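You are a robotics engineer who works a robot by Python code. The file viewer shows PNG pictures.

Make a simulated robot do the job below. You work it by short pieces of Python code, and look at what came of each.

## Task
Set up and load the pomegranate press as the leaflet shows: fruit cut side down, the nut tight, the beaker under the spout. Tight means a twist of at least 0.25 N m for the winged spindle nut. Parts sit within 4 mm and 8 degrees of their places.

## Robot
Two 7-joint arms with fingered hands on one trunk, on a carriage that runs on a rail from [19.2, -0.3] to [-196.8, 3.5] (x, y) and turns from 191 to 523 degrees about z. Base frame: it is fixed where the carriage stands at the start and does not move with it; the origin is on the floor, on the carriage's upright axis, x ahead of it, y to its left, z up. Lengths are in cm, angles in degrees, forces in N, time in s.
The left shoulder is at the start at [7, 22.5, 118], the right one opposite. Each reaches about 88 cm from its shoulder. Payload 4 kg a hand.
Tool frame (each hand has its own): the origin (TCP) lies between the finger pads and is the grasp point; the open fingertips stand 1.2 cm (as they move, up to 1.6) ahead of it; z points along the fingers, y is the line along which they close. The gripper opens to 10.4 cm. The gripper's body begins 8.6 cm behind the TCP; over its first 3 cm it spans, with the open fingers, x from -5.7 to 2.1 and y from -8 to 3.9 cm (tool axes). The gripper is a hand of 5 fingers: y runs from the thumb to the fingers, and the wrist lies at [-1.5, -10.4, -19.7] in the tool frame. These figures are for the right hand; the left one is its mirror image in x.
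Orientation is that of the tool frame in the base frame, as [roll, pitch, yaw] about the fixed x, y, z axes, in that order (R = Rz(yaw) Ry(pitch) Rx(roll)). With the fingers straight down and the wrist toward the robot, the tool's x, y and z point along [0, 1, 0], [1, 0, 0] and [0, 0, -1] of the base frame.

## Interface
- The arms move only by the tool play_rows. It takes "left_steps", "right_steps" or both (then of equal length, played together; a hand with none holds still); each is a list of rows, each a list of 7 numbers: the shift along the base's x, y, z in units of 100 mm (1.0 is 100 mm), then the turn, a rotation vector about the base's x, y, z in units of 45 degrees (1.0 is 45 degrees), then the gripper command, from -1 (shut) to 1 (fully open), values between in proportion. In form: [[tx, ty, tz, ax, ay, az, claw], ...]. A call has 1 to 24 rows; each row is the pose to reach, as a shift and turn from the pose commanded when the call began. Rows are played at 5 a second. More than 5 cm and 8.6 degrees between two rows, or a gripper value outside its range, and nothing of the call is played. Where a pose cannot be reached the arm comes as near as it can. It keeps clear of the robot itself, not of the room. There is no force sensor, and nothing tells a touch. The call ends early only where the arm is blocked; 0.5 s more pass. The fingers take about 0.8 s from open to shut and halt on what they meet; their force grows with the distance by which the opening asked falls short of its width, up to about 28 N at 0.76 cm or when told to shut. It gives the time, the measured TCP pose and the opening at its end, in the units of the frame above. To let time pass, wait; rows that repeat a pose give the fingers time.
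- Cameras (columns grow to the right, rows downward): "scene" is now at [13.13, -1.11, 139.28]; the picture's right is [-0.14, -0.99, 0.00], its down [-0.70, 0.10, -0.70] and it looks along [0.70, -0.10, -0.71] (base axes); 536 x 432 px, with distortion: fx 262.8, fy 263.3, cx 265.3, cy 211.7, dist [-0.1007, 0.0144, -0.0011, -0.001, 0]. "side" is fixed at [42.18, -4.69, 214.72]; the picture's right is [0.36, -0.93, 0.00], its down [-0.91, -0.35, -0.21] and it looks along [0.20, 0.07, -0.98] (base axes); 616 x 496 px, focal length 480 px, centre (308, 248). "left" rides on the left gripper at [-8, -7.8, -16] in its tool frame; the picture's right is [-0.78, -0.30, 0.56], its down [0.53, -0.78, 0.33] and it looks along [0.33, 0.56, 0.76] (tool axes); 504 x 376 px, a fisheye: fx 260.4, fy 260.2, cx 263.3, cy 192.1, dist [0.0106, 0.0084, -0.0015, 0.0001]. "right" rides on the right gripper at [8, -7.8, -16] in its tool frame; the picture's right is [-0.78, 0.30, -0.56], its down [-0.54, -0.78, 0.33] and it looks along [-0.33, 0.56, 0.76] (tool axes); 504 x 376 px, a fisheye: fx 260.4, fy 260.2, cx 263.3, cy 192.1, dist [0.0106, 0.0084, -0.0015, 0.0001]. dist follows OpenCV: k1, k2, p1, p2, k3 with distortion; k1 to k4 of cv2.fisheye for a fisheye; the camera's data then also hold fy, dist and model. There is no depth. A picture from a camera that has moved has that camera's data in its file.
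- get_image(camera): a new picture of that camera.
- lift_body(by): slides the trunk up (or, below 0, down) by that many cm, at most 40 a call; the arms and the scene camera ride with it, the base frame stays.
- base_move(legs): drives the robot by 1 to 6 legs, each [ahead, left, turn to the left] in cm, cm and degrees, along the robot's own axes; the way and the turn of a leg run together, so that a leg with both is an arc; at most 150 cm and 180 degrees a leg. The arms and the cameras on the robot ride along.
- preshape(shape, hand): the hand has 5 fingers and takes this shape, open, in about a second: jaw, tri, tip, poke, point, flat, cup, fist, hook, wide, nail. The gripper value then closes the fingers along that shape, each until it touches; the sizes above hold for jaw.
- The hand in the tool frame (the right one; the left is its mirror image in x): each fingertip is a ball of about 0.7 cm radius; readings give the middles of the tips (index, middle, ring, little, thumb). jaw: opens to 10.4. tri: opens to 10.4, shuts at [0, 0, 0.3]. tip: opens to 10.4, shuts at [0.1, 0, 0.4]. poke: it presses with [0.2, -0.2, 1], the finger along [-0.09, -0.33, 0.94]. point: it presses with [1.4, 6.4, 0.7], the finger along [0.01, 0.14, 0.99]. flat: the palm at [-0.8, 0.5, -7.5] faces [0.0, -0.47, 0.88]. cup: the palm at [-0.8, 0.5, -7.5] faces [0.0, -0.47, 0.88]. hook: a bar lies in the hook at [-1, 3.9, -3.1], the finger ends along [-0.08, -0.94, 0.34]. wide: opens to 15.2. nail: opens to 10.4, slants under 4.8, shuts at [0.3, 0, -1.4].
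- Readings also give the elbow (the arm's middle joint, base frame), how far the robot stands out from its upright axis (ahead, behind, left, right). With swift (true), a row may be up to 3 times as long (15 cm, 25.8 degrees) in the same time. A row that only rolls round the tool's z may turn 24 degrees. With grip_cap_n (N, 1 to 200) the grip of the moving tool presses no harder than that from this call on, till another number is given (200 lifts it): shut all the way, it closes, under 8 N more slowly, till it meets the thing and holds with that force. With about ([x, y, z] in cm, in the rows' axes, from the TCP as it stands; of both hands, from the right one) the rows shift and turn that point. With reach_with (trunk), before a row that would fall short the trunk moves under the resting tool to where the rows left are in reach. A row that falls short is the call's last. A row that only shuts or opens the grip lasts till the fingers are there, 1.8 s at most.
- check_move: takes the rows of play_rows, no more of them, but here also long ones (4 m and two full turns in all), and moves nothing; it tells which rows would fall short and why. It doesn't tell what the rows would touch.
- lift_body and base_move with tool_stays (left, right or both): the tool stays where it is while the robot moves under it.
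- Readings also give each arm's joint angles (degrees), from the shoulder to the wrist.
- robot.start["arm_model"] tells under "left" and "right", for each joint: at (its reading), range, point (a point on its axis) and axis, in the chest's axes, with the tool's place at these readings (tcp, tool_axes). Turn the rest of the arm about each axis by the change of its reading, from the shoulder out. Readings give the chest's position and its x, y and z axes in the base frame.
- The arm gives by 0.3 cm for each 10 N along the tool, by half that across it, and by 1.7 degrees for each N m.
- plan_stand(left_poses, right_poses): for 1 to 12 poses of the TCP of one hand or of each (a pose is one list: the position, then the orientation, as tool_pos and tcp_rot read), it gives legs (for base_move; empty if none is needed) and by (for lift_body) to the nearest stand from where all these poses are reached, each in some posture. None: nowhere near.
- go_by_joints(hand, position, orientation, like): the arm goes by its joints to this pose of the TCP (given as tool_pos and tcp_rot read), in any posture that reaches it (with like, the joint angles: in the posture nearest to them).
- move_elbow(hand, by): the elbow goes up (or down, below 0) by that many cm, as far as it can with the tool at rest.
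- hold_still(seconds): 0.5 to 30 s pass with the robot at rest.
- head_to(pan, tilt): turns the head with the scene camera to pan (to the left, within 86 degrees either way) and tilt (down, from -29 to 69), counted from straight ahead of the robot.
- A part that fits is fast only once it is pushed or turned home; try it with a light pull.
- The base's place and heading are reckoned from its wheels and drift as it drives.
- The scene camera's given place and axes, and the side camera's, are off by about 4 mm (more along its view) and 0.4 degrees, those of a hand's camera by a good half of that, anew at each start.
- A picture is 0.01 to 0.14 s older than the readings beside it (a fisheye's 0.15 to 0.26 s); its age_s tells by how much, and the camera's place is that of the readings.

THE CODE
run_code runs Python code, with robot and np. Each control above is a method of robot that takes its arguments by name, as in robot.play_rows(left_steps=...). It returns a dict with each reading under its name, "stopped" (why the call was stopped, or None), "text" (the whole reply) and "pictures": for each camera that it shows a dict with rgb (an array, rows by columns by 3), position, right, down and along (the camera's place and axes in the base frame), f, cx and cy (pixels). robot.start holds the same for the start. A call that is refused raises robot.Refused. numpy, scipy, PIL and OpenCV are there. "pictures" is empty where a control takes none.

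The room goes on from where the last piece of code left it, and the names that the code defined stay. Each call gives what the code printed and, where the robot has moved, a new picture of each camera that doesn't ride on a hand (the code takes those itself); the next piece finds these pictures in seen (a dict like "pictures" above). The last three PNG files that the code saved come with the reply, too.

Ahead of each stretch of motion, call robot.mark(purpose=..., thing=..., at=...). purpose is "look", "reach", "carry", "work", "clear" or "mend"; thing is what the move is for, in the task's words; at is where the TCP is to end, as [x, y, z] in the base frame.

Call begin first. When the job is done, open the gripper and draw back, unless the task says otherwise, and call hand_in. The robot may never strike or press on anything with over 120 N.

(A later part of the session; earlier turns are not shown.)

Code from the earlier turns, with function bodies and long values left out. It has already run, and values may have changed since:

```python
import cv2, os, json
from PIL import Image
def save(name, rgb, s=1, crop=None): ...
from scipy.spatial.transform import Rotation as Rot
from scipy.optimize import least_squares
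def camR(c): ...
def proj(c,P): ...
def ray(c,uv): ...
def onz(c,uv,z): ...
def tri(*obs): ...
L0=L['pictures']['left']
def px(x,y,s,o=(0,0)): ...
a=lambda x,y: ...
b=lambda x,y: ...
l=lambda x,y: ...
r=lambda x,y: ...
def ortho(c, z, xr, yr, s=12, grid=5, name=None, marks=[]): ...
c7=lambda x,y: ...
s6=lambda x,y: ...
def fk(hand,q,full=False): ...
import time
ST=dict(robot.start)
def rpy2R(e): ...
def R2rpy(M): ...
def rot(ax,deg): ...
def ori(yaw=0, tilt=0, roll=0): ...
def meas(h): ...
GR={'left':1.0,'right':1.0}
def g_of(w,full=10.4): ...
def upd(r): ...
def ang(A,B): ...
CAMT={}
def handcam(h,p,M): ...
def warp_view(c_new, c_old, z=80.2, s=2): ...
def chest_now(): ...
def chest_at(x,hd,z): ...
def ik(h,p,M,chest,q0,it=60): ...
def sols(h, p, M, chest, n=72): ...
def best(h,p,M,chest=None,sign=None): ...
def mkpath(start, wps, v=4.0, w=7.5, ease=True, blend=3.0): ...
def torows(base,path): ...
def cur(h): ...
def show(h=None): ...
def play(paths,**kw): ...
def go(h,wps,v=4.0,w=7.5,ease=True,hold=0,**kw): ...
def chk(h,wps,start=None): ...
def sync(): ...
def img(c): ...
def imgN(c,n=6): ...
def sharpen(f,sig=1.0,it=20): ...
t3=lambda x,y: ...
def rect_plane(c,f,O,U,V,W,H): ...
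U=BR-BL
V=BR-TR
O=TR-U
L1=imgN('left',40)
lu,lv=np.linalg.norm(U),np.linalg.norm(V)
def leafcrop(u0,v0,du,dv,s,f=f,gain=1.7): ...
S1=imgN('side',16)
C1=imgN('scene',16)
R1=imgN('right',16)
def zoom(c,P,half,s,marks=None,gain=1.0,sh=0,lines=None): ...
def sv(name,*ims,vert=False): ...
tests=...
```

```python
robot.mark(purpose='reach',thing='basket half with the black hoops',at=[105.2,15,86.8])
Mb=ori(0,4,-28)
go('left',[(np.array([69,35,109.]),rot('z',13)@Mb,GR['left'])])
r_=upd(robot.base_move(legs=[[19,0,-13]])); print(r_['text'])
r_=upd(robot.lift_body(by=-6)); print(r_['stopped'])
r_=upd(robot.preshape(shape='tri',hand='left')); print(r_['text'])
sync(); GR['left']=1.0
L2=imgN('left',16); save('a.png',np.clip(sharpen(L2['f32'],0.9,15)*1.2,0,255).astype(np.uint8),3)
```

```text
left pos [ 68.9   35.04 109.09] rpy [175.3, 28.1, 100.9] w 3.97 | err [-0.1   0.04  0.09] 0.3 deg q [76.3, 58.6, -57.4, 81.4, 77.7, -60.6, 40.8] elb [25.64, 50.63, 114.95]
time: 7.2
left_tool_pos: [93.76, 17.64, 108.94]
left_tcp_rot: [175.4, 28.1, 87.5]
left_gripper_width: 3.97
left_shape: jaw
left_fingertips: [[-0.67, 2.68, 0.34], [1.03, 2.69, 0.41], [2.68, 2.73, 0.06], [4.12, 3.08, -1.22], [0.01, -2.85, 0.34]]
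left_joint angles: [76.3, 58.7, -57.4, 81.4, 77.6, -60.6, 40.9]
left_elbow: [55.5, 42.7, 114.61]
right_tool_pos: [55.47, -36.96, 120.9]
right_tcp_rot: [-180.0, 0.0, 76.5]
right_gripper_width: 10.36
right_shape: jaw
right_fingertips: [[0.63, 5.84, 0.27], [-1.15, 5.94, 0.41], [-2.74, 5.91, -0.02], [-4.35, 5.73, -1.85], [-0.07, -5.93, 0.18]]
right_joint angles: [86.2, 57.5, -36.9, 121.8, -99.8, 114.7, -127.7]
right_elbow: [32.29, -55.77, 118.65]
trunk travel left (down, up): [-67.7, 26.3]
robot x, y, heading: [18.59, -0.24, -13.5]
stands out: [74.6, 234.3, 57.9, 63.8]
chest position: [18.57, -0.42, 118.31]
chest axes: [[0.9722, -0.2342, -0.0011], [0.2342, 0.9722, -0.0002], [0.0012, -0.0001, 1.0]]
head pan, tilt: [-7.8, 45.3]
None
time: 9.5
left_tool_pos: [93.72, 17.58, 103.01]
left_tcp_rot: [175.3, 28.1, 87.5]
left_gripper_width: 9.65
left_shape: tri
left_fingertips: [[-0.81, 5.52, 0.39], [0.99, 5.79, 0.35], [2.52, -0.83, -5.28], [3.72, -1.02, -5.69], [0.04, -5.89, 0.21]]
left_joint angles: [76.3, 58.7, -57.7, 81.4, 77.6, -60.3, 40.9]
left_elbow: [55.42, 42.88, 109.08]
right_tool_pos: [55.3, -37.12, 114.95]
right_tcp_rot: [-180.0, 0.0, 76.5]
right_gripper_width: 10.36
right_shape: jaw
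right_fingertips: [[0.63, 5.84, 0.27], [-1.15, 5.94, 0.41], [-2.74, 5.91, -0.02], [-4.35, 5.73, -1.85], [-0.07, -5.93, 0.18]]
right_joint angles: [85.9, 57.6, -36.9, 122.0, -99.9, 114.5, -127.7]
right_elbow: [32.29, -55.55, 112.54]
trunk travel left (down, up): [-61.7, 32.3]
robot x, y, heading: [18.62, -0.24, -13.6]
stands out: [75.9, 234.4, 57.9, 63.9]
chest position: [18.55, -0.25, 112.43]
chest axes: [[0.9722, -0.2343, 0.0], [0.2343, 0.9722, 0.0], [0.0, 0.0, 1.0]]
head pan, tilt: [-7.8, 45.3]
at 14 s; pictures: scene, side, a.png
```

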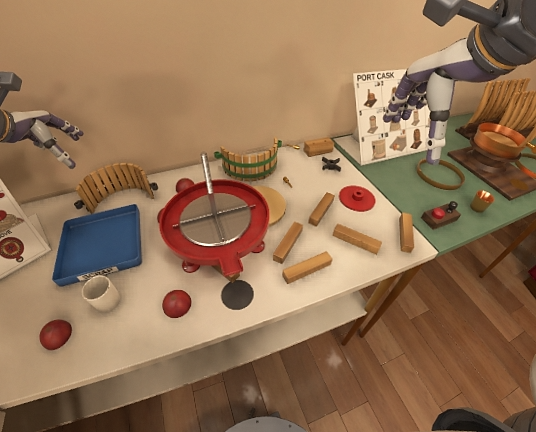

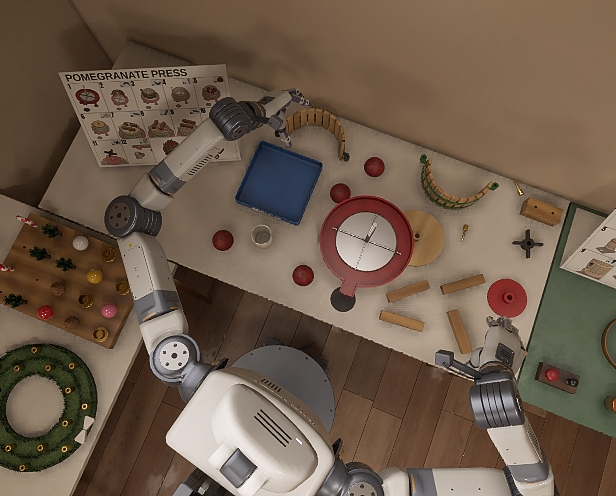

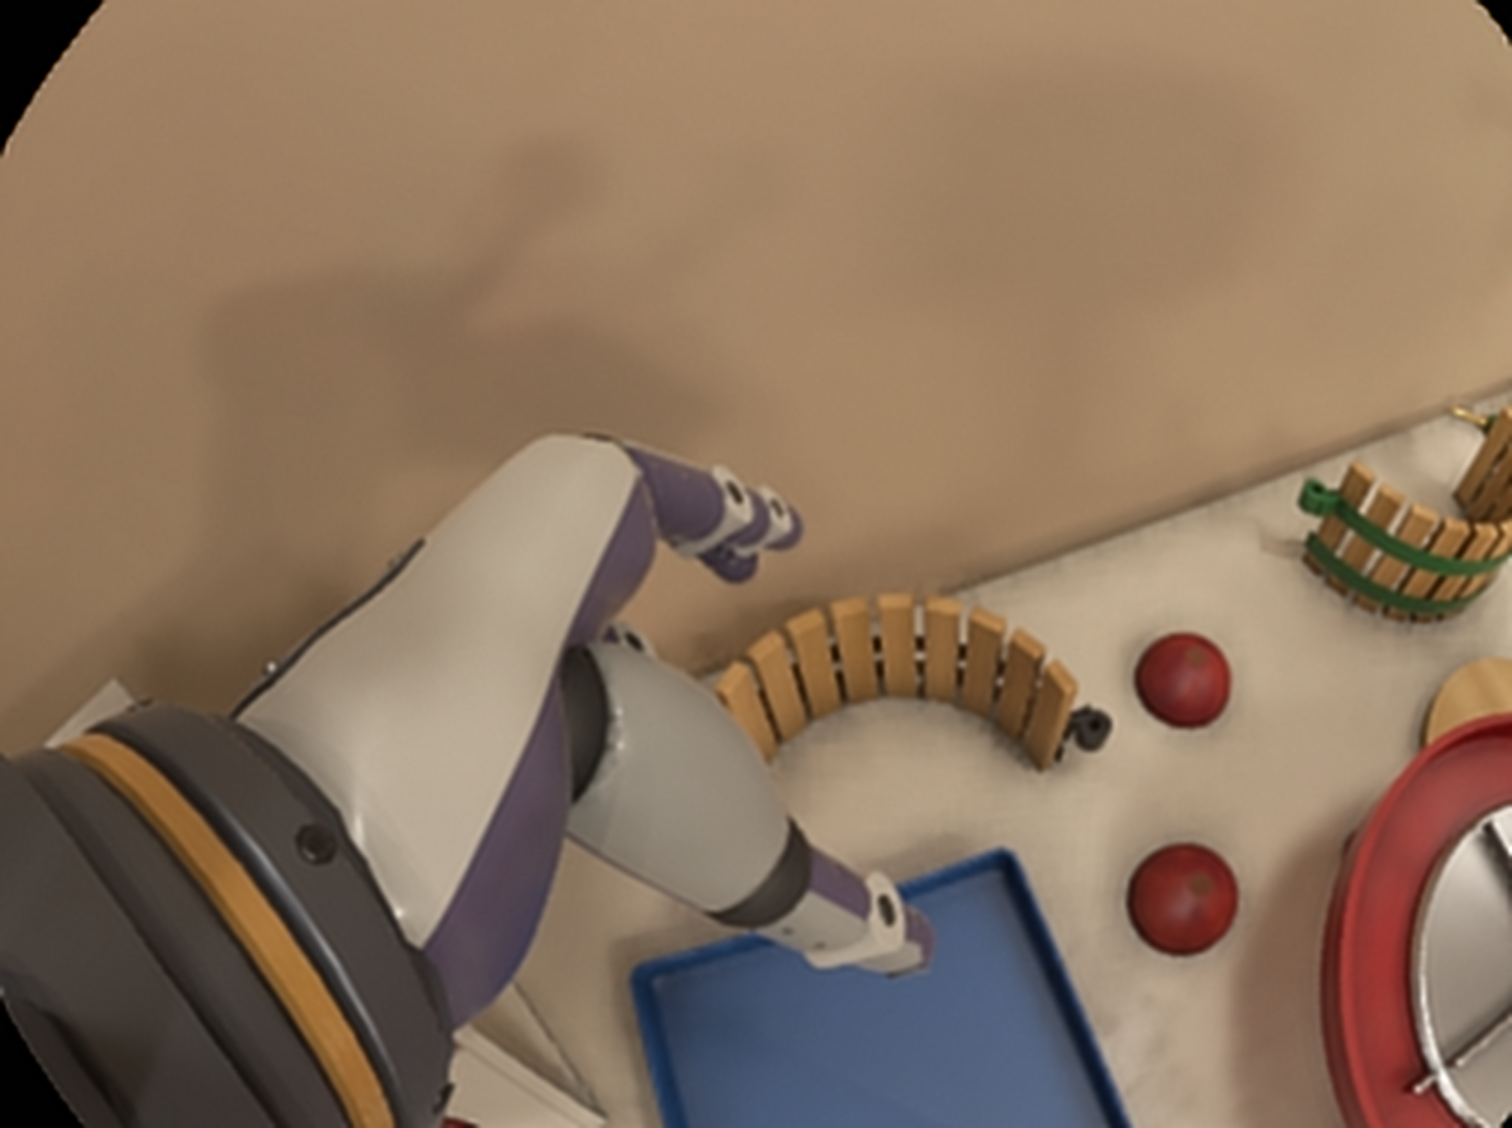

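```python
C2=imgN('scene',8); R2=imgN('right',16); S2=imgN('side',8)
def tag(c,kind,stand,name):
    c['kind']=kind;c['stand']=stand;c['name']=name
    if 'f32' not in c: c['f32']=c['rgb'].astype(np.float32)
    return c
for c,k,s_,n in[(S1,'side',-1,'S1'),(S2,'side',-1,'S2'),(C1,'scene',0,'C1'),(R1,'right',0,'R1'),(L0,'left',0,'L0'),(L1,'left',0,'L1'),(C2,'scene',1,'C2'),(R2,'right',1,'R2'),(L2,'left',1,'L2')]: tag(c,k,s_,n)
PAR={}; PRI={}
def par(n,v,sig=None,mean=None):
    PAR[n]=np.atleast_1d(np.array(v,float))
    if sig is not None: PRI[n]=(PAR[n].copy() if mean is None else np.array(mean,float),np.broadcast_to(np.array(sig,float),PAR[n].shape).copy())
    else: PRI.pop(n,None)
par('cam_left',np.zeros(6),[.2,.2,.25,.2,.2,.2]);par('cam_right',np.zeros(6),[.2,.2,.25,.2,.2,.2]);par('cam_scene',np.zeros(6),[.35,.35,.5,.35,.35,.35]);par('cam_side',np.zeros(6),[.6,.6,.8,.6,.6,.6])
par('stand0',np.zeros(3),[.5,.5,.7]); par('stand1',np.zeros(3),[1e-3]*3)
def cc(c,P=None):
    P=P or PAR; d=P['cam_'+c['kind']]+P.get('v_'+c['name'],0); Rm=camR(c)
    pos=c['position']+Rm.T@d[:3]; Rm=Rot.from_rotvec(np.radians(d[3:])).as_matrix()@Rm
    if c['stand']>=0:
        s_=P['stand%d'%c['stand']]; Z=rot('z',s_[2]); o=np.array([18.6,0,0]); pos=o+Z@(pos-o)+[s_[0],s_[1],0]; Rm=Rm@Z.T
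    o=dict(c); o['position']=pos; o['right'],o['down'],o['along']=Rm; return o
def vnoise(c):
    if c['kind']!='side': par('v_'+c['name'],np.zeros(6),[.06]*3+[.07]*3)
from scipy.ndimage import map_coordinates, gaussian_filter1d
def chan(c,mode):
    key='ch_'+mode
    if key not in c:
        f=c['f32']+4; s_=f.sum(2)
        c[key]={'rgb':lambda:f/ f.mean(),'red':lambda:((f[...,0]-f[...,1])/f.mean())[...,None],'dark':lambda:(-s_/s_.mean())[...,None],'bright':lambda:(s_/s_.mean())[...,None],
                'wood':lambda:((f[...,0]-f[...,2])/f.mean())[...,None],'green':lambda:((f[...,1]-f[...,0])/f.mean())[...,None],'blue':lambda:((f[...,2]-f[...,0])/f.mean())[...,None]}[mode]()
    return c[key]
def find_edges(c,fn,mode,d=2.5,thr=0.03,sign=1):
    # fn(P,cam)->(points, outward points). returns idx, uv, normal
    k=cc(c); X,Xo,Xt=fn(PAR,k); uv=proj(k,X); t=proj(k,Xt)-uv; n=np.stack([-t[:,1],t[:,0]],1); n/=np.linalg.norm(n,axis=1,keepdims=True)+1e-12
    n*=np.sign(((proj(k,Xo)-uv)*n).sum(1))[:,None]
    ch=chan(c,mode); ss=np.arange(-d-1,d+1.01,0.125); q=uv[:,None]+ss[None,:,None]*n[:,None]
    pr=np.stack([map_coordinates(ch[...,j],[q[...,1],q[...,0]],order=1,mode='nearest') for j in range(ch.shape[2])],-1)
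    g=gaussian_filter1d(pr,4,axis=1,order=1)*8; g=np.linalg.norm(g,axis=2) if mode=='rgb' else -sign*g[...,0]
    g=g[:,8:-8]; ss=ss[8:-8]; j=g.argmax(1); H,W=ch.shape[:2]
    ok=(g.max(1)>thr)&(j>0)&(j<len(ss)-1)&(uv[:,0]>3)&(uv[:,0]<W-4)&(uv[:,1]>3)&(uv[:,1]<H-4)
    if 'mask' in c: ok&=~c['mask'][np.clip(uv[:,1].astype(int),0,H-1),np.clip(uv[:,0].astype(int),0,W-1)]
    i=np.nonzero(ok)[0]; return i,(uv+ss[j][:,None]*n)[i],n[i]
def solve(free,edges=[],points=[],ds=(3,2,1.2),verbose=True,extra=None):
    # edges: (view,fn,mode[,sigma]); points: (view,fnpoint,uv[,sigma])
    sizes=[len(PAR[n]) for n in free]; cut=np.cumsum([0]+sizes)
    for d in(ds if edges else(0,)):
        E=[(e[0],e[1],*find_edges(e[0],e[1],e[2],d),e[3] if len(e)>3 else 0.6) for e in edges]
        def res(x,split=False):
            P=dict(PAR); P.update({n:x[cut[i]:cut[i+1]] for i,n in enumerate(free)}); ks={}; out=[]
            def K(c):
                if c['name'] not in ks: ks[c['name']]=cc(c,P)
                return ks[c['name']]
            for c,fn,i,uv,n,sg in E: out.append(((proj(K(c),fn(P,K(c))[0])[i]-uv)*n).sum(1)/sg)
            for o in points: out.append((proj(K(o[0]),o[1](P))[0]-o[2])/(o[3] if len(o)>3 else 0.4))
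            if split: return out
            r_=np.concatenate(out) if out else np.zeros(0); r_=np.sign(r_)*np.sqrt(np.log1p(r_**2))
            return np.concatenate([r_]+[(P[n]-PRI[n][0])/PRI[n][1] for n in free if n in PRI]+([extra(P)] if extra else []))
        s_=least_squares(res,np.concatenate([PAR[n] for n in free]),method='trf',x_scale=1.0,max_nfev=30)
        for i,n in enumerate(free): PAR[n]=s_.x[cut[i]:cut[i+1]].copy()
    sd=np.sqrt(np.diag(np.linalg.pinv(s_.jac.T@s_.jac)))
    if verbose:
        for i,n in enumerate(free):
            if not n.startswith('v_'): print(n,PAR[n],'+-',sd[cut[i]:cut[i+1]])
        o=res(s_.x,True)
        if E: print('edges',' '.join('%s:%d/%.2f'%(e[0]['name'],len(x),np.median(np.abs(x))*e[5] if len(x) else 0) for e,x in zip(E,o)))
        if points: print('points',' '.join('%s:%.1f'%(p[0]['name'],np.linalg.norm(x)*(p[3] if len(p)>3 else .4)) for p,x in zip(points,o[len(E):])))
def circ(get,a0=0,a1=360,n=48):
    th=np.radians(np.linspace(a0,a1,n,endpoint=(a1-a0)<360)); e=np.stack([np.cos(th),np.sin(th),0*th],1); t=np.stack([-np.sin(th),np.cos(th),0*th],1)
    def fn(P,k):
        x,y,z,r_=get(P); X=np.array([x,y,z])+r_*e; return X,X+.1*e,X+.1*t
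    return fn
def seg(get,n=10):
    def fn(P,k):
        A,B,o=get(P); s_=np.linspace(0.12,0.88,n)[:,None]; X=A+(B-A)*s_; return X,X+.1*np.array(o),X+.01*(B-A)
    return fn
def ring(x,y,z,r_,a0=0,a1=360,n=73):
    th=np.radians(np.linspace(a0,a1,n)); return np.stack([x+r_*np.cos(th),y+r_*np.sin(th),z+0*th],1)
save('a.png',np.clip(sharpen(R2['f32'],0.7,10)*1.2,0,255).astype(np.uint8),3)
sv('b.png',zoom(C2,(230,240),(200,115),4))
```

```text
zoom origin (30, 125) s 4
at 26 s; pictures: a.png, b.png
```

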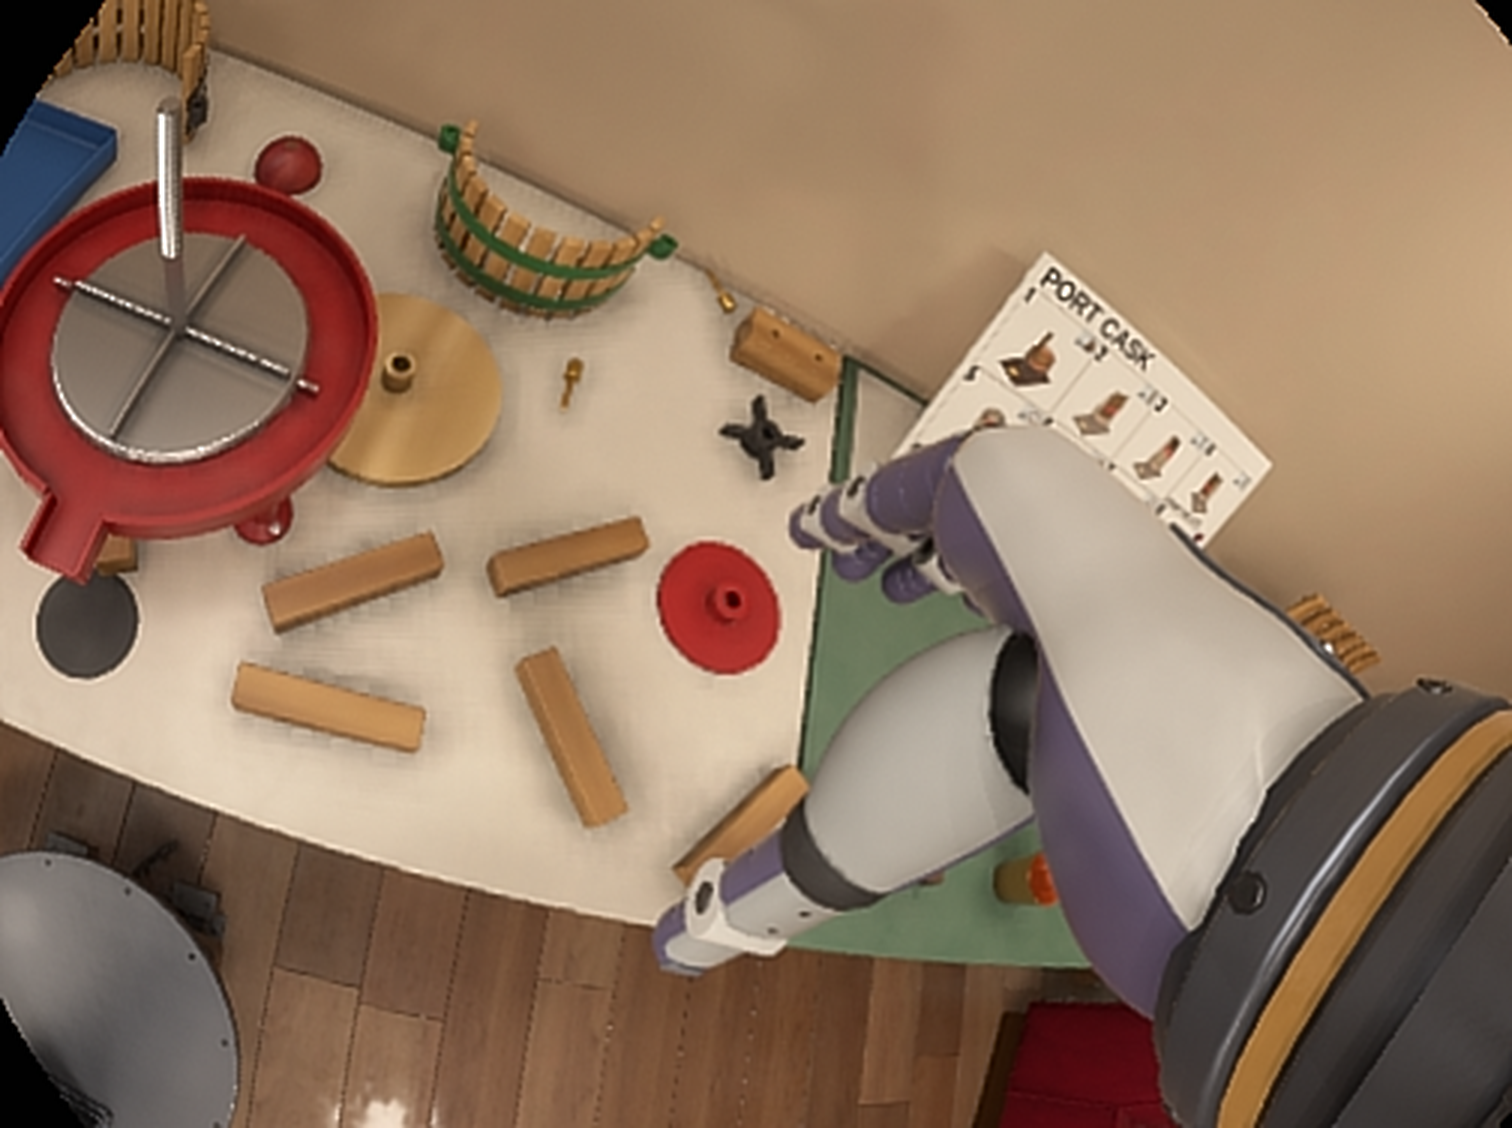

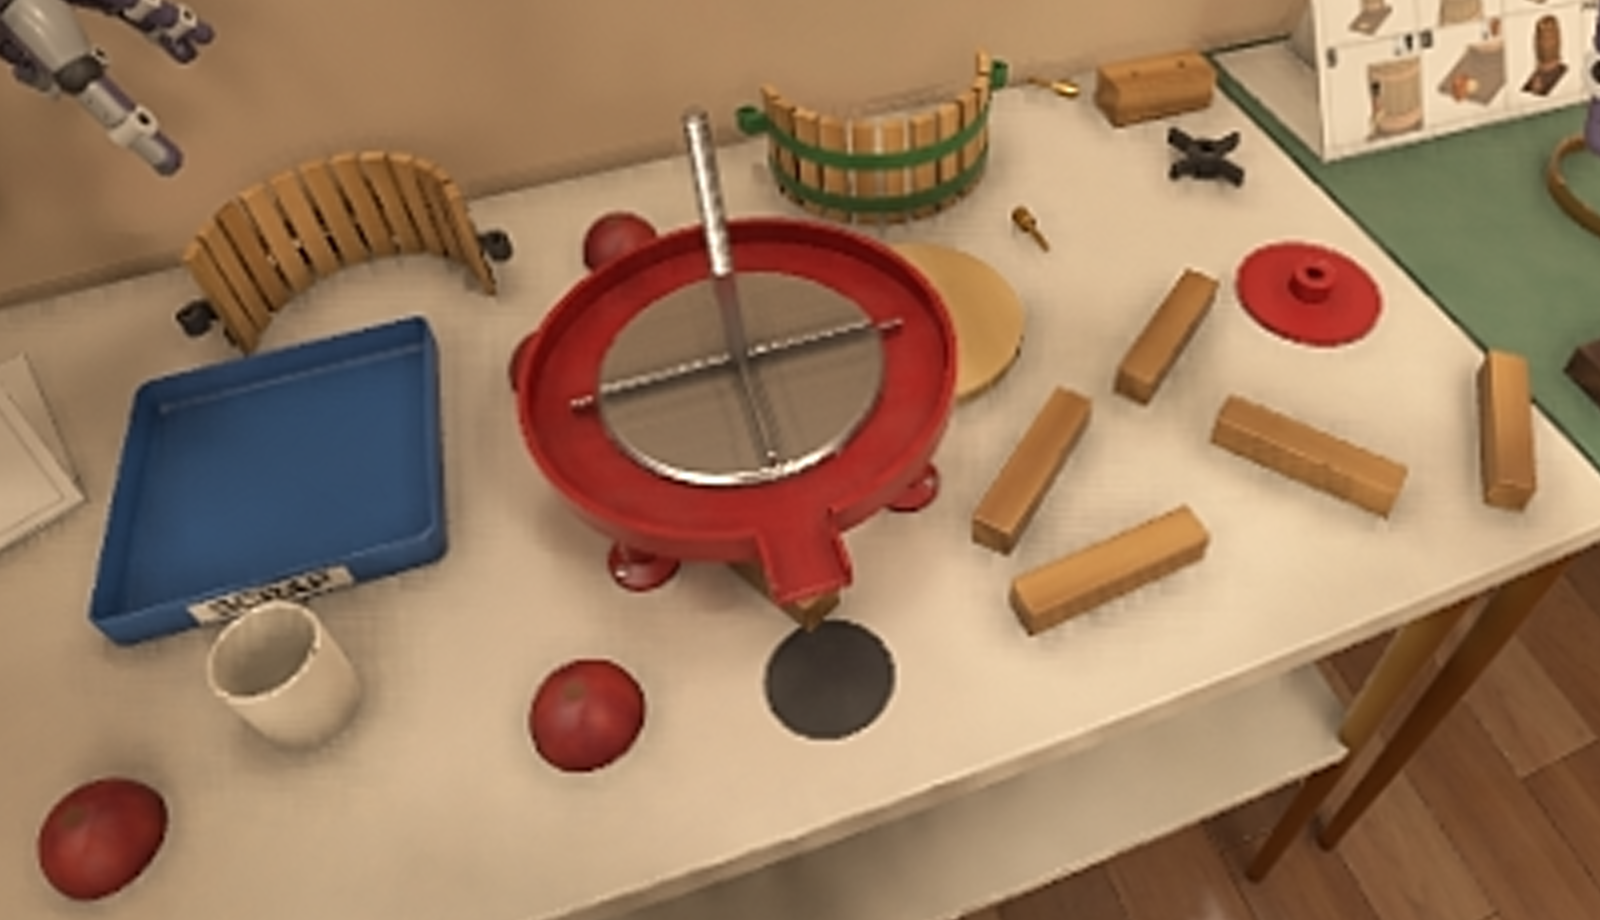

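```python
def hull(get,n=32):
    ph=np.arange(n)*2*np.pi/n
    def fn(P,k):
        X=get(P); w=X.mean(0)-k['position']; w/=np.linalg.norm(w); e1=np.cross(w,[0.3,1,0.05]); e1/=np.linalg.norm(e1); e2=np.cross(w,e1)
        D=np.cos(ph)[:,None]*e1+np.sin(ph)[:,None]*e2; Tn=np.cross(w,D); Y=X-k['position']; Y=Y/(Y@w)[:,None]
        Xi=X[(Y@D.T).argmax(0)]; return Xi,Xi+.1*D,Xi+.1*Tn
    return fn
_th=np.radians(np.arange(0,360,4)); _el=np.radians(np.arange(0,90,5))
HEMI=np.array([[np.cos(e)*np.cos(t),np.cos(e)*np.sin(t),np.sin(e)] for e in _el for t in _th]); UC=np.stack([np.cos(_th),np.sin(_th),0*_th],1)
par('tz',[80.2],[.5]); par('mat',[58.75,-8.73,3.45]); par('plate',[75.2,-51.2,5.5,0.5]); par('tray',[74.35,-8.97,12.4,90.9]); par('fr',[2.9,2.9])
for n,xy in dict(fA=(99,-3.8),fB=(87.6,2.9),fC=(61,4.1),fD=(61,26)).items(): par(n,xy)
PAR['fD']=onz(cc(S2),(222.7,240),81.5)[:2]; print(PAR['fD'])
fruit=lambda n:hull(lambda P:HEMI*[P['fr'][0],P['fr'][0],P['fr'][1]]+[*P[n],P['tz'][0]])
matf=circ(lambda P:(*P['mat'][:2],P['tz'][0]+0.05,P['mat'][2]),70,290,30)
platef=hull(lambda P:np.concatenate([UC*P['plate'][2]+[*P['plate'][:2],P['tz'][0]+z] for z in(0,P['plate'][3])]))
trayf=lambda a0,a1:circ(lambda P:(*P['tray'][:2],P['tray'][3],P['tray'][2]),a0,a1,30)
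c4=lambda x,y:px(x,y,4,(30,125))
PTS=[]
def addpt(n,*obs):
    par(n,tri(*[(cc(c),uv) for c,uv in obs])[0])
    for c,uv in obs: PTS.append((c,(lambda P,n=n:P[n]),uv,0.5))
addpt('p_spf',(S1,a(585,603)),(C1,b(616,283)),(L0,l(815,243)),(R1,r(323,216)),(C2,c4(741,355)),(R2,t3(179,328)))
addpt('p_ribL',(S1,a(451,552)),(C1,b(487,293)),(L0,l(743,290)),(R1,r(259,173)),(C2,c4(571,404)),(R2,t3(55,280)),(L2,t3(1413,1090)))
addpt('p_ribR',(S1,a(722,655)),(C1,b(741,275)),(L0,l(883,198)),(R1,r(386,263)),(C2,c4(902,323)),(R2,t3(318,388)))
addpt('p_hub',(S1,a(1158,830)),(C1,b(1102,304)),(R1,r(569,423)),(C2,c4(1315,271)),(R2,t3(732,601)))
addpt('p_bR',(S1,px(612,487,8,(270,96))),(L2,t3(1097,722)),(C2,c4(498,238)))
addpt('p_gL',(S1,px(187,90,9,(403,147))),(L2,t3(1314,489)),(C2,c4(749,113)),(R2,t3(449,131)))
addpt('p_gR',(S1,px(833,343,9,(403,147))),(R2,t3(666,242)),(C2,c4(1000,66)))
addpt('p_h1',(S1,px(1195,538,9,(403,147))),(R2,t3(776,334)),(C2,c4(1137,72)))
addpt('p_dh',(S1,px(129,797,9,(403,147))),(R2,t3(399,363)),(R1,r(423,266)))
VS=[C1,R1,L0,C2,R2,L2]
for c in VS: vnoise(c)
ED=[(c,matf,'dark') for c in(S2,C1,C2,R1,R2,L0)]+[(c,platef,'red') for c in(S1,C1,C2,R1,R2)]
ED+=[(c,fruit('fC'),'red') for c in(S2,C1,C2,R1,L0)]+[(c,fruit('fD'),'red') for c in(S2,C1,C2,R1,L0)]+[(c,fruit('fA'),'red') for c in(S2,L0,L2,R2)]+[(c,fruit('fB'),'red') for c in(S2,L2)]
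ED+=[(c,trayf(-80,80),'red') for c in(S2,C1,C2,R1,R2,L0)]
CAL=['cam_left','cam_right','cam_scene','cam_side','stand0']+['v_'+c['name'] for c in VS]
FEAT=['tz','mat','plate','tray','fr','fA','fB','fC','fD']+[n for n in PAR if n.startswith('p_')]
t=time.time(); solve(CAL+FEAT,ED,PTS,ds=(4,2.5,1.3)); print(time.time()-t)
```

```text
[62.41 28.98]
cam_left [-0.15  0.14 -0.14  0.09 -0.03 -0.04] +- [0.16 0.15 0.17 0.14 0.14 0.13]
cam_right [ 0.09  0.04  0.04 -0.07 -0.23 -0.2 ] +- [0.15 0.15 0.16 0.12 0.11 0.12]
cam_scene [ 0.18 -0.18  0.83  0.39 -0.08  0.23] +- [0.17 0.2  0.18 0.14 0.13 0.12]
cam_side [ 0.19  0.18  0.07  0.08 -0.04  0.09] +- [0.38 0.44 0.35 0.19 0.17 0.13]
stand0 [-0.03 -0.2   0.01] +- [0.12 0.12 0.08]
tz [79.99] +- [0.21]
mat [58.73 -9.08  3.53] +- [0.17 0.16 0.02]
plate [ 75.49 -51.97   5.4    0.33] +- [0.21 0.25 0.04 0.11]
tray [74.44 -9.29 12.59 90.08] +- [0.19 0.16 0.06 0.2 ]
fr [2.83 3.27] +- [0.01 0.08]
fA [98.89 -4.4 ] +- [0.24 0.18]
fB [87.58  2.23] +- [0.21 0.17]
fC [60.99  3.76] +- [0.17 0.16]
fD [62.3  28.96] +- [0.19 0.21]
p_spf [74.43 -9.39 89.83] +- [0.2  0.16 0.26]
p_ribL [74.46  0.26 89.68] +- [0.2  0.17 0.23]
p_ribR [ 74.38 -19.01  89.56] +- [0.23 0.18 0.28]
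p_hub [ 75.24 -51.72  82.37] +- [0.27 0.3  0.37]
p_bR [96.95  3.91 85.3 ] +- [0.25 0.19 0.28]
p_gL [103.95 -16.48  86.79] +- [0.27 0.21 0.24]
p_gR [103.2  -37.83  86.73] +- [0.35 0.26 0.34]
p_h1 [102.4  -51.17  83.81] +- [0.39 0.31 0.38]
p_dh [ 82.5  -22.34  83.62] +- [0.31 0.2  0.45]
edges S2:30/0.09 C1:30/0.08 C2:30/0.09 R1:30/0.07 R2:30/0.08 L0:30/0.17 S1:32/0.09 C1:32/0.07 C2:32/0.06 R1:32/0.12 R2:32/0.07 S2:32/0.07 C1:32/0.19 C2:32/0.45 R1:32/0.09 L0:32/0.18 S2:32/0.07 C1:32/0.16 C2:32/0.33 R1:32/0.17 L0:32/0.29 S2:32/0.06 L0:32/0.57 L2:32/0.17 R2:27/0.28 S2:27/0.08 L2:32/0.17 S2:30/0.08 C1:27/0.18 C2:30/0.18 R1:27/0.07 R2:29/0.06 L0:29/0.19
points S1:0.5 C1:0.4 L0:1.9 R1:0.3 C2:0.6 R2:0.5 S1:0.3 C1:0.7 L0:0.5 R1:1.3 C2:0.4 R2:0.1 L2:3.4 S1:0.3 C1:0.1 L0:1.9 R1:2.1 C2:1.0 R2:0.7 S1:0.2 C1:0.8 R1:0.4 C2:0.1 R2:0.6 S1:0.9 L2:0.1 C2:0.1 S1:0.2 L2:0.2 C2:0.8 R2:0.5 S1:0.1 R2:0.6 C2:1.0 S1:0.3 R2:0.1 C2:0.6 S1:0.1 R2:0.4 R1:2.0
153.67035818099976
at 26 s; pictures: none, as the robot has not moved
```

```python
TZ=80.0
def staves(cx,cy,yaw,Ri,t,z0,H,wd=1.8):
    out=[]
    for i in range(12):
        a_=np.radians(yaw-90+7.5+15*i); e=np.array([np.cos(a_),np.sin(a_),0]); u=np.array([-e[1],e[0],0]); c0=np.array([cx,cy,z0])
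        top=[c0+e*rr+u*s_*wd/2+[0,0,H] for rr,s_ in((Ri,-1),(Ri,1),(Ri+t,1),(Ri+t,-1),(Ri,-1))]
        out.append(np.array(top)); out.append(np.array([c0+e*Ri+u*s_*wd/2 for s_ in(-1,1)]))
    return out
ln=staves(96.95,14.6,0,8.2,0.7,TZ,8.0)
ft=np.array(ST['left_fingertips']); p,M=meas('left'); print(ST['left_tool_pos'],L2['position'],handcam('left',p,M)['position'])
sv('a.png',zoom(cc(L2),(300,240),(90,100),6,lines=ln,marks=np.concatenate([ft@M.T+p,[PAR['p_bR']]]),sh=0.9,gain=1.2))
sv('b.png',zoom(cc(S2),(100,15,85),(45,40),8,gain=1.3,lines=ln),zoom(cc(C2),(100,15,85),(45,36),9,gain=1.1,lines=ln))
```

```text
[93.72, 17.58, 103.01] [ 84.57  18.15 120.3 ] [ 84.73  18.19 120.34]
zoom origin (210, 140) s 6
zoom origin (270, 95) s 8
zoom origin (70, 152) s 9
at 26 s; pictures: a.png, b.png
```

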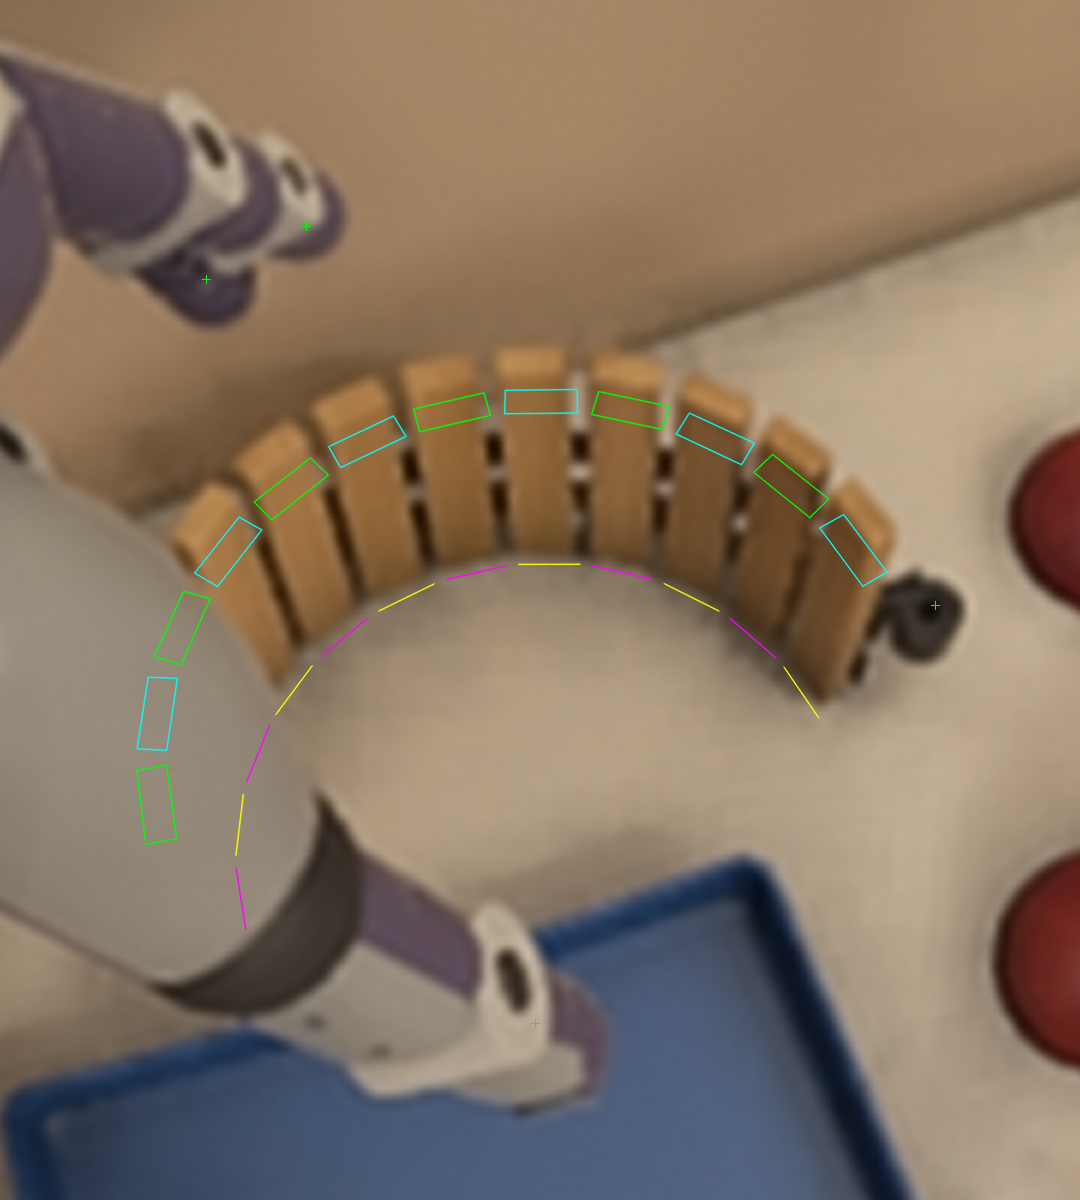

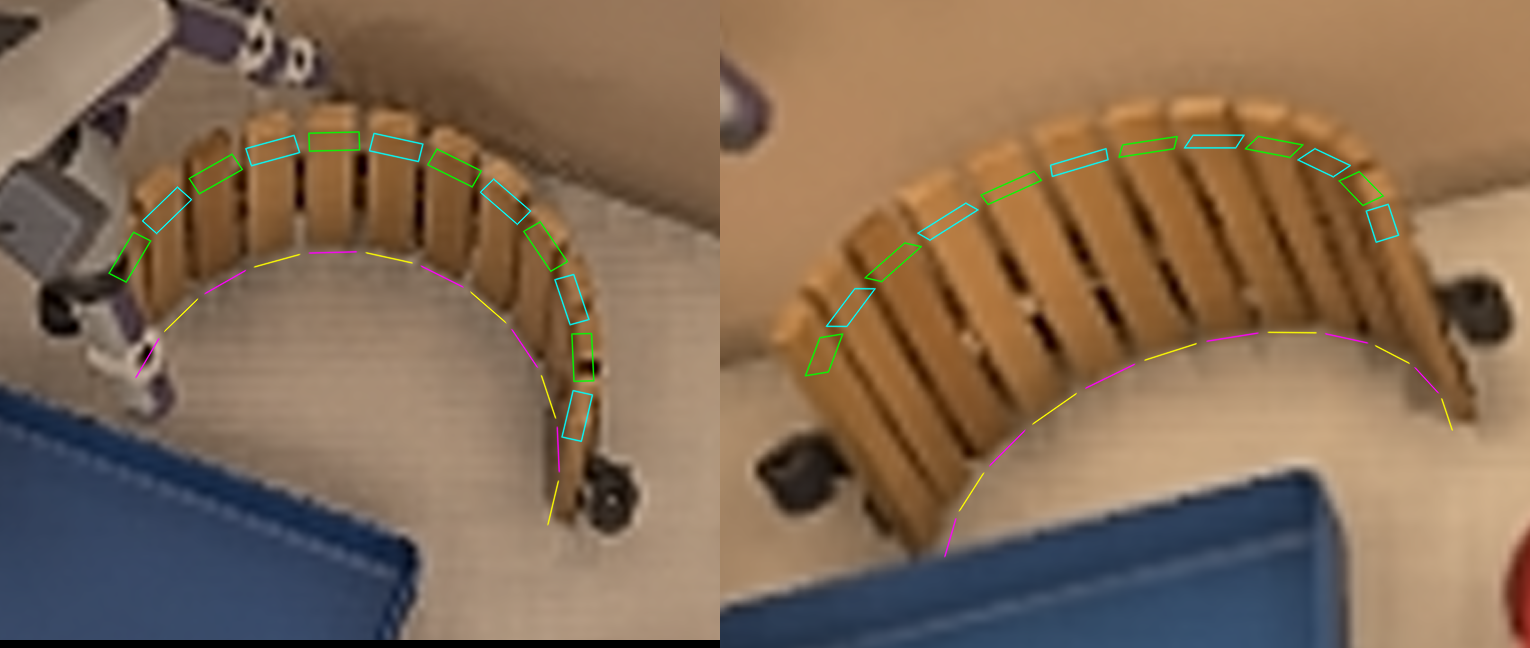

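```python
par('hb',[96.95,14.6,0.]); par('hd',[8.5,0.8,9.2,14.7],[1,.15,1,1])
def stave_top(pose,i,P,z0=None):
    Ri,t,H,pit=P['hd']; a_=np.radians(pose[2]+(i-5.5)*pit); return np.array([pose[0]+(Ri+t/2)*np.cos(a_),pose[1]+(Ri+t/2)*np.sin(a_),(P['tz'][0] if z0 is None else z0)+H])
pts=[]
for i,q in enumerate([(866,510),(797,447),(717,398),(628,370),(530,362),(437,372),(348,400),(268,450),(202,513)]): pts.append((L2,(lambda P,i=i:stave_top(P['hb'],i,P)),px(*q,6,(210,140)),0.6))
for i,q in enumerate([(585,395),(587,328),(572,268),(545,215),(505,170),(453,137),(395,118),(332,112),(270,118),(208,140),(157,178)]): pts.append((S2,(lambda P,i=i:stave_top(P['hb'],i,P)),px(*q,8,(270,95)),0.6))
for i,q in enumerate([(790,325),(822,272),(868,222),(925,183),(993,152),(1065,127),(1135,112),(1198,105),(1262,110),(1315,125),(1358,150)]): pts.append((C2,(lambda P,i=i:stave_top(P['hb'],11-i,P)),px(q[0]-720,q[1],9,(70,152)),0.6))
def foot(name,idx):
    def fn(P,k):
        cx,cy,yw=P[name]; Ri,t,H,pit=P['hd']; a_=np.radians(yw+(np.repeat(idx,3)-5.5)*pit); e=np.stack([np.cos(a_),np.sin(a_),0*a_],1); u=np.stack([-e[:,1],e[:,0],0*a_],1)
        X=np.array([cx,cy,P['tz'][0]])+Ri*e+u*np.tile([-.45,0,.45],len(idx))[:,None]; return X,X-.1*e,X+.1*u
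    return fn
eds=[(L2,foot('hb',range(0,8)),'rgb'),(S1,foot('hb',range(3,12)),'rgb'),(C2,foot('hb',range(2,10)),'rgb')]
solve(['hb','hd'],eds,pts,ds=(2,1.5))
# green half
par('hg',[103.6,-27.15,178.])
def staves(cx,cy,yaw,z0,wd=1.8):
    Ri,t,H,pit=PAR['hd']; out=[]
    for i in range(12):
        a_=np.radians(yaw+(i-5.5)*pit); e=np.array([np.cos(a_),np.sin(a_),0]); u=np.array([-e[1],e[0],0]); c0=np.array([cx,cy,z0])
        out.append(np.array([c0+e*rr+u*s_*wd/2+[0,0,H] for rr,s_ in((Ri,-1),(Ri,1),(Ri+t,1),(Ri+t,-1),(Ri,-1))])); out.append(np.array([c0+e*Ri+u*s_*wd/2 for s_ in(-1,1)]))
    return out
ln=staves(*PAR['hb'],TZ)+staves(*PAR['hg'],TZ)
sv('a.png',zoom(cc(L2),(300,225),(80,45),7,lines=ln,sh=0.9,gain=1.2),zoom(cc(L2),(465,180),(40,35),7,lines=ln,sh=0.9,gain=1.2))
sv('b.png',zoom(cc(S2),(99,-27,85),(45,35),9,gain=1.3,lines=ln),zoom(cc(R2),(99,-27,85),(45,36),8,gain=1.1,lines=ln))
for q in[(640,340),(850,270),(1050,205),(130,515)]: print('wall line',onz(cc(L2),px(*q,6,(210,140)),80.0))
```

```text
hb [96.96 14.76 -0.31] +- [0.07 0.03 0.25]
hd [ 8.42  0.99  9.3  14.73] +- [0.06 0.1  0.07 0.12]
edges L2:23/0.26 S1:27/0.13 C2:24/0.37
points L2:0.6 L2:0.3 L2:0.4 L2:0.4 L2:0.4 L2:0.3 L2:0.5 L2:0.3 L2:0.3 S2:0.2 S2:1.0 S2:1.3 S2:1.1 S2:0.8 S2:0.6 S2:0.2 S2:0.1 S2:0.4 S2:0.5 S2:0.3 C2:0.7 C2:0.3 C2:0.5 C2:0.2 C2:0.5 C2:0.7 C2:0.6 C2:0.2 C2:0.2 C2:0.3 C2:0.8
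zoom origin (220, 180) s 7
zoom origin (425, 145) s 7
zoom origin (407, 152) s 9
zoom origin (133, 40) s 8
wall line [110.81   5.81  80.  ]
wall line [110.6   -1.73  80.  ]
wall line [110.25  -9.66  80.  ]
wall line [110.85  22.72  80.  ]
at 26 s; pictures: a.png, b.png
```

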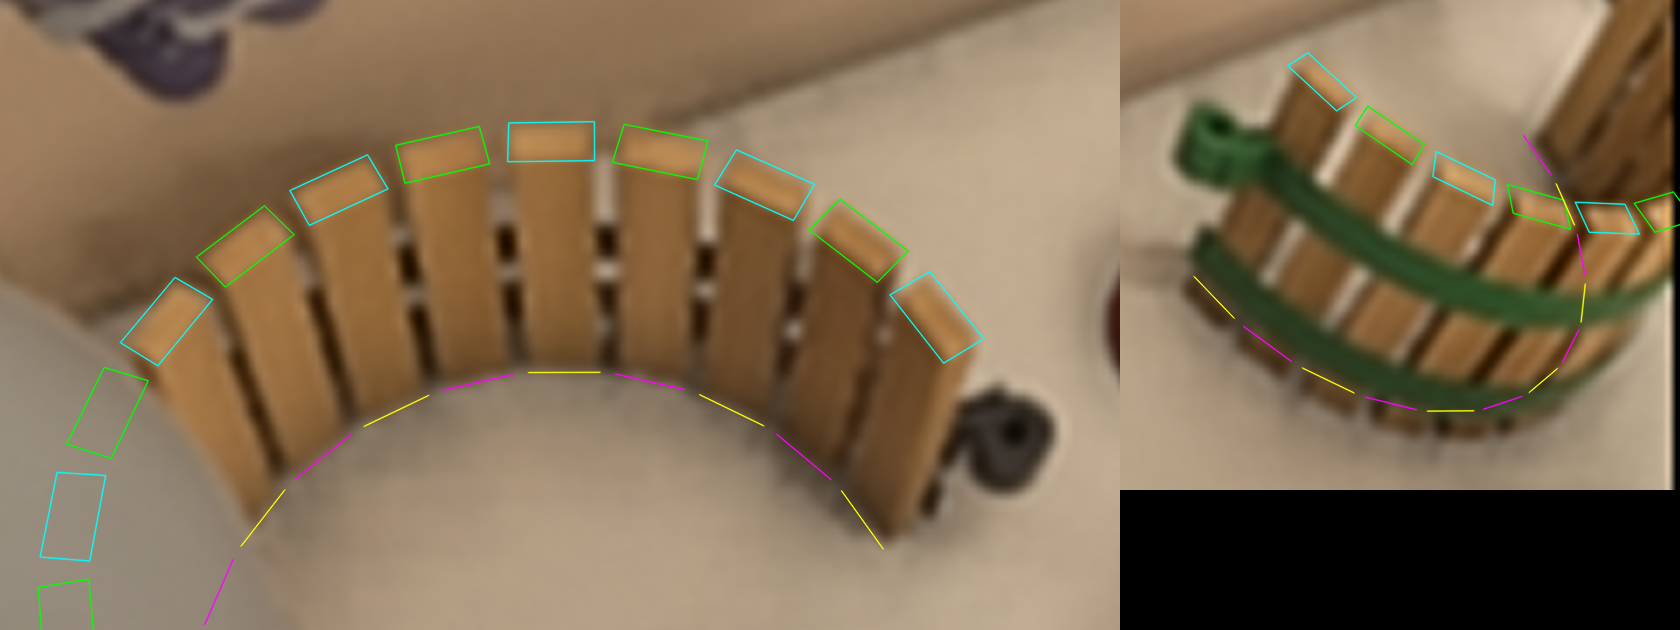

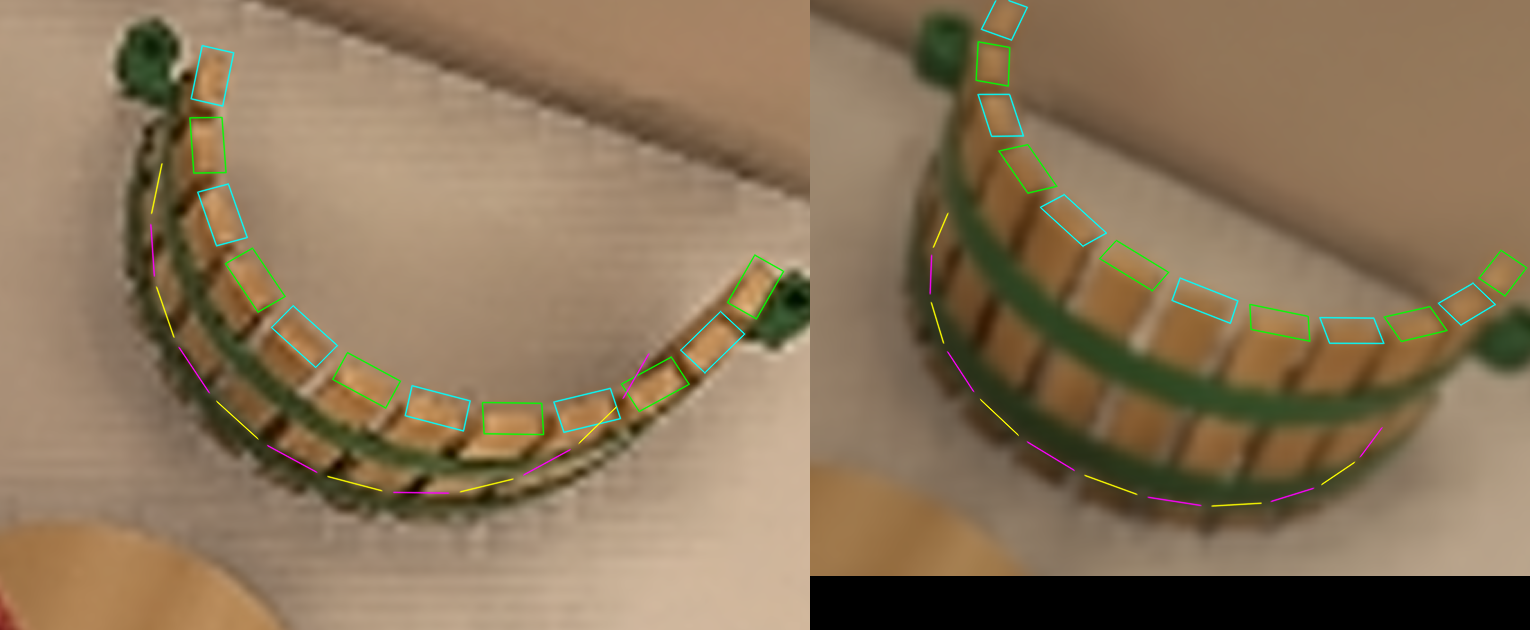

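```python
PAR['hd'][0]=8.51; PAR['hd'][1]=0.8
def toolcam(h,c):
    k=dict(c); o={'left':np.array([-8,-7.8,-16.]),'right':np.array([8,-7.8,-16.])}[h]; k['position']=o; k['right'],k['down'],k['along']=CAMT[h][1]; k['stand']=-1; k['name']='tool'
    return cc(k)
def onplane(c,uv,p0,n):
    d=ray(c,uv)[0]; n=np.array(n,float); return c['position']+d*((np.array(p0)-c['position'])@n)/(d@n)
k2=toolcam('left',L2); k1=toolcam('left',L1)
for nm,k,uv,x in[('open PIP',k2,px(210,145,6,(210,140)),-1.7),('open DIP',k2,px(293,177,6,(210,140)),-1.6),('open thumb IP',k2,px(513,980,6,(210,140)),-0.9)]: print(nm,onplane(k,uv,[x,0,0],[1,0,0]))
sv('a.png',zoom(k1,(240,220),(70,90),6,sh=1.0,gain=2.0,marks=[[-0.67,2.68,0.34],[1.03,2.69,0.41],[2.68,2.73,0.06],[4.12,3.08,-1.22],[0.01,-2.85,0.34]],lines=[np.array([[-1.6,y,z] for z in np.linspace(-8,1,10)]) for y in(2,3,4,5)]+[np.array([[-1.6,y,z] for y in np.linspace(0,7,10)]) for z in(0,-2,-4,-6)]))
p,M=meas('left'); sv('b.png',zoom(cc(C2),(45,125),(45,50),10,gain=1.3),zoom(cc(S2),(265,110),(50,35),7,gain=1.5))
```

```text
open PIP [-1.7   4.34 -3.4 ]
open DIP [-1.6   5.14 -1.12]
open thumb IP [-0.9  -5.57 -1.72]
zoom origin (170, 130) s 6
zoom origin (0, 75) s 10
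zoom origin (215, 75) s 7
at 26 s; pictures: a.png, b.png
```

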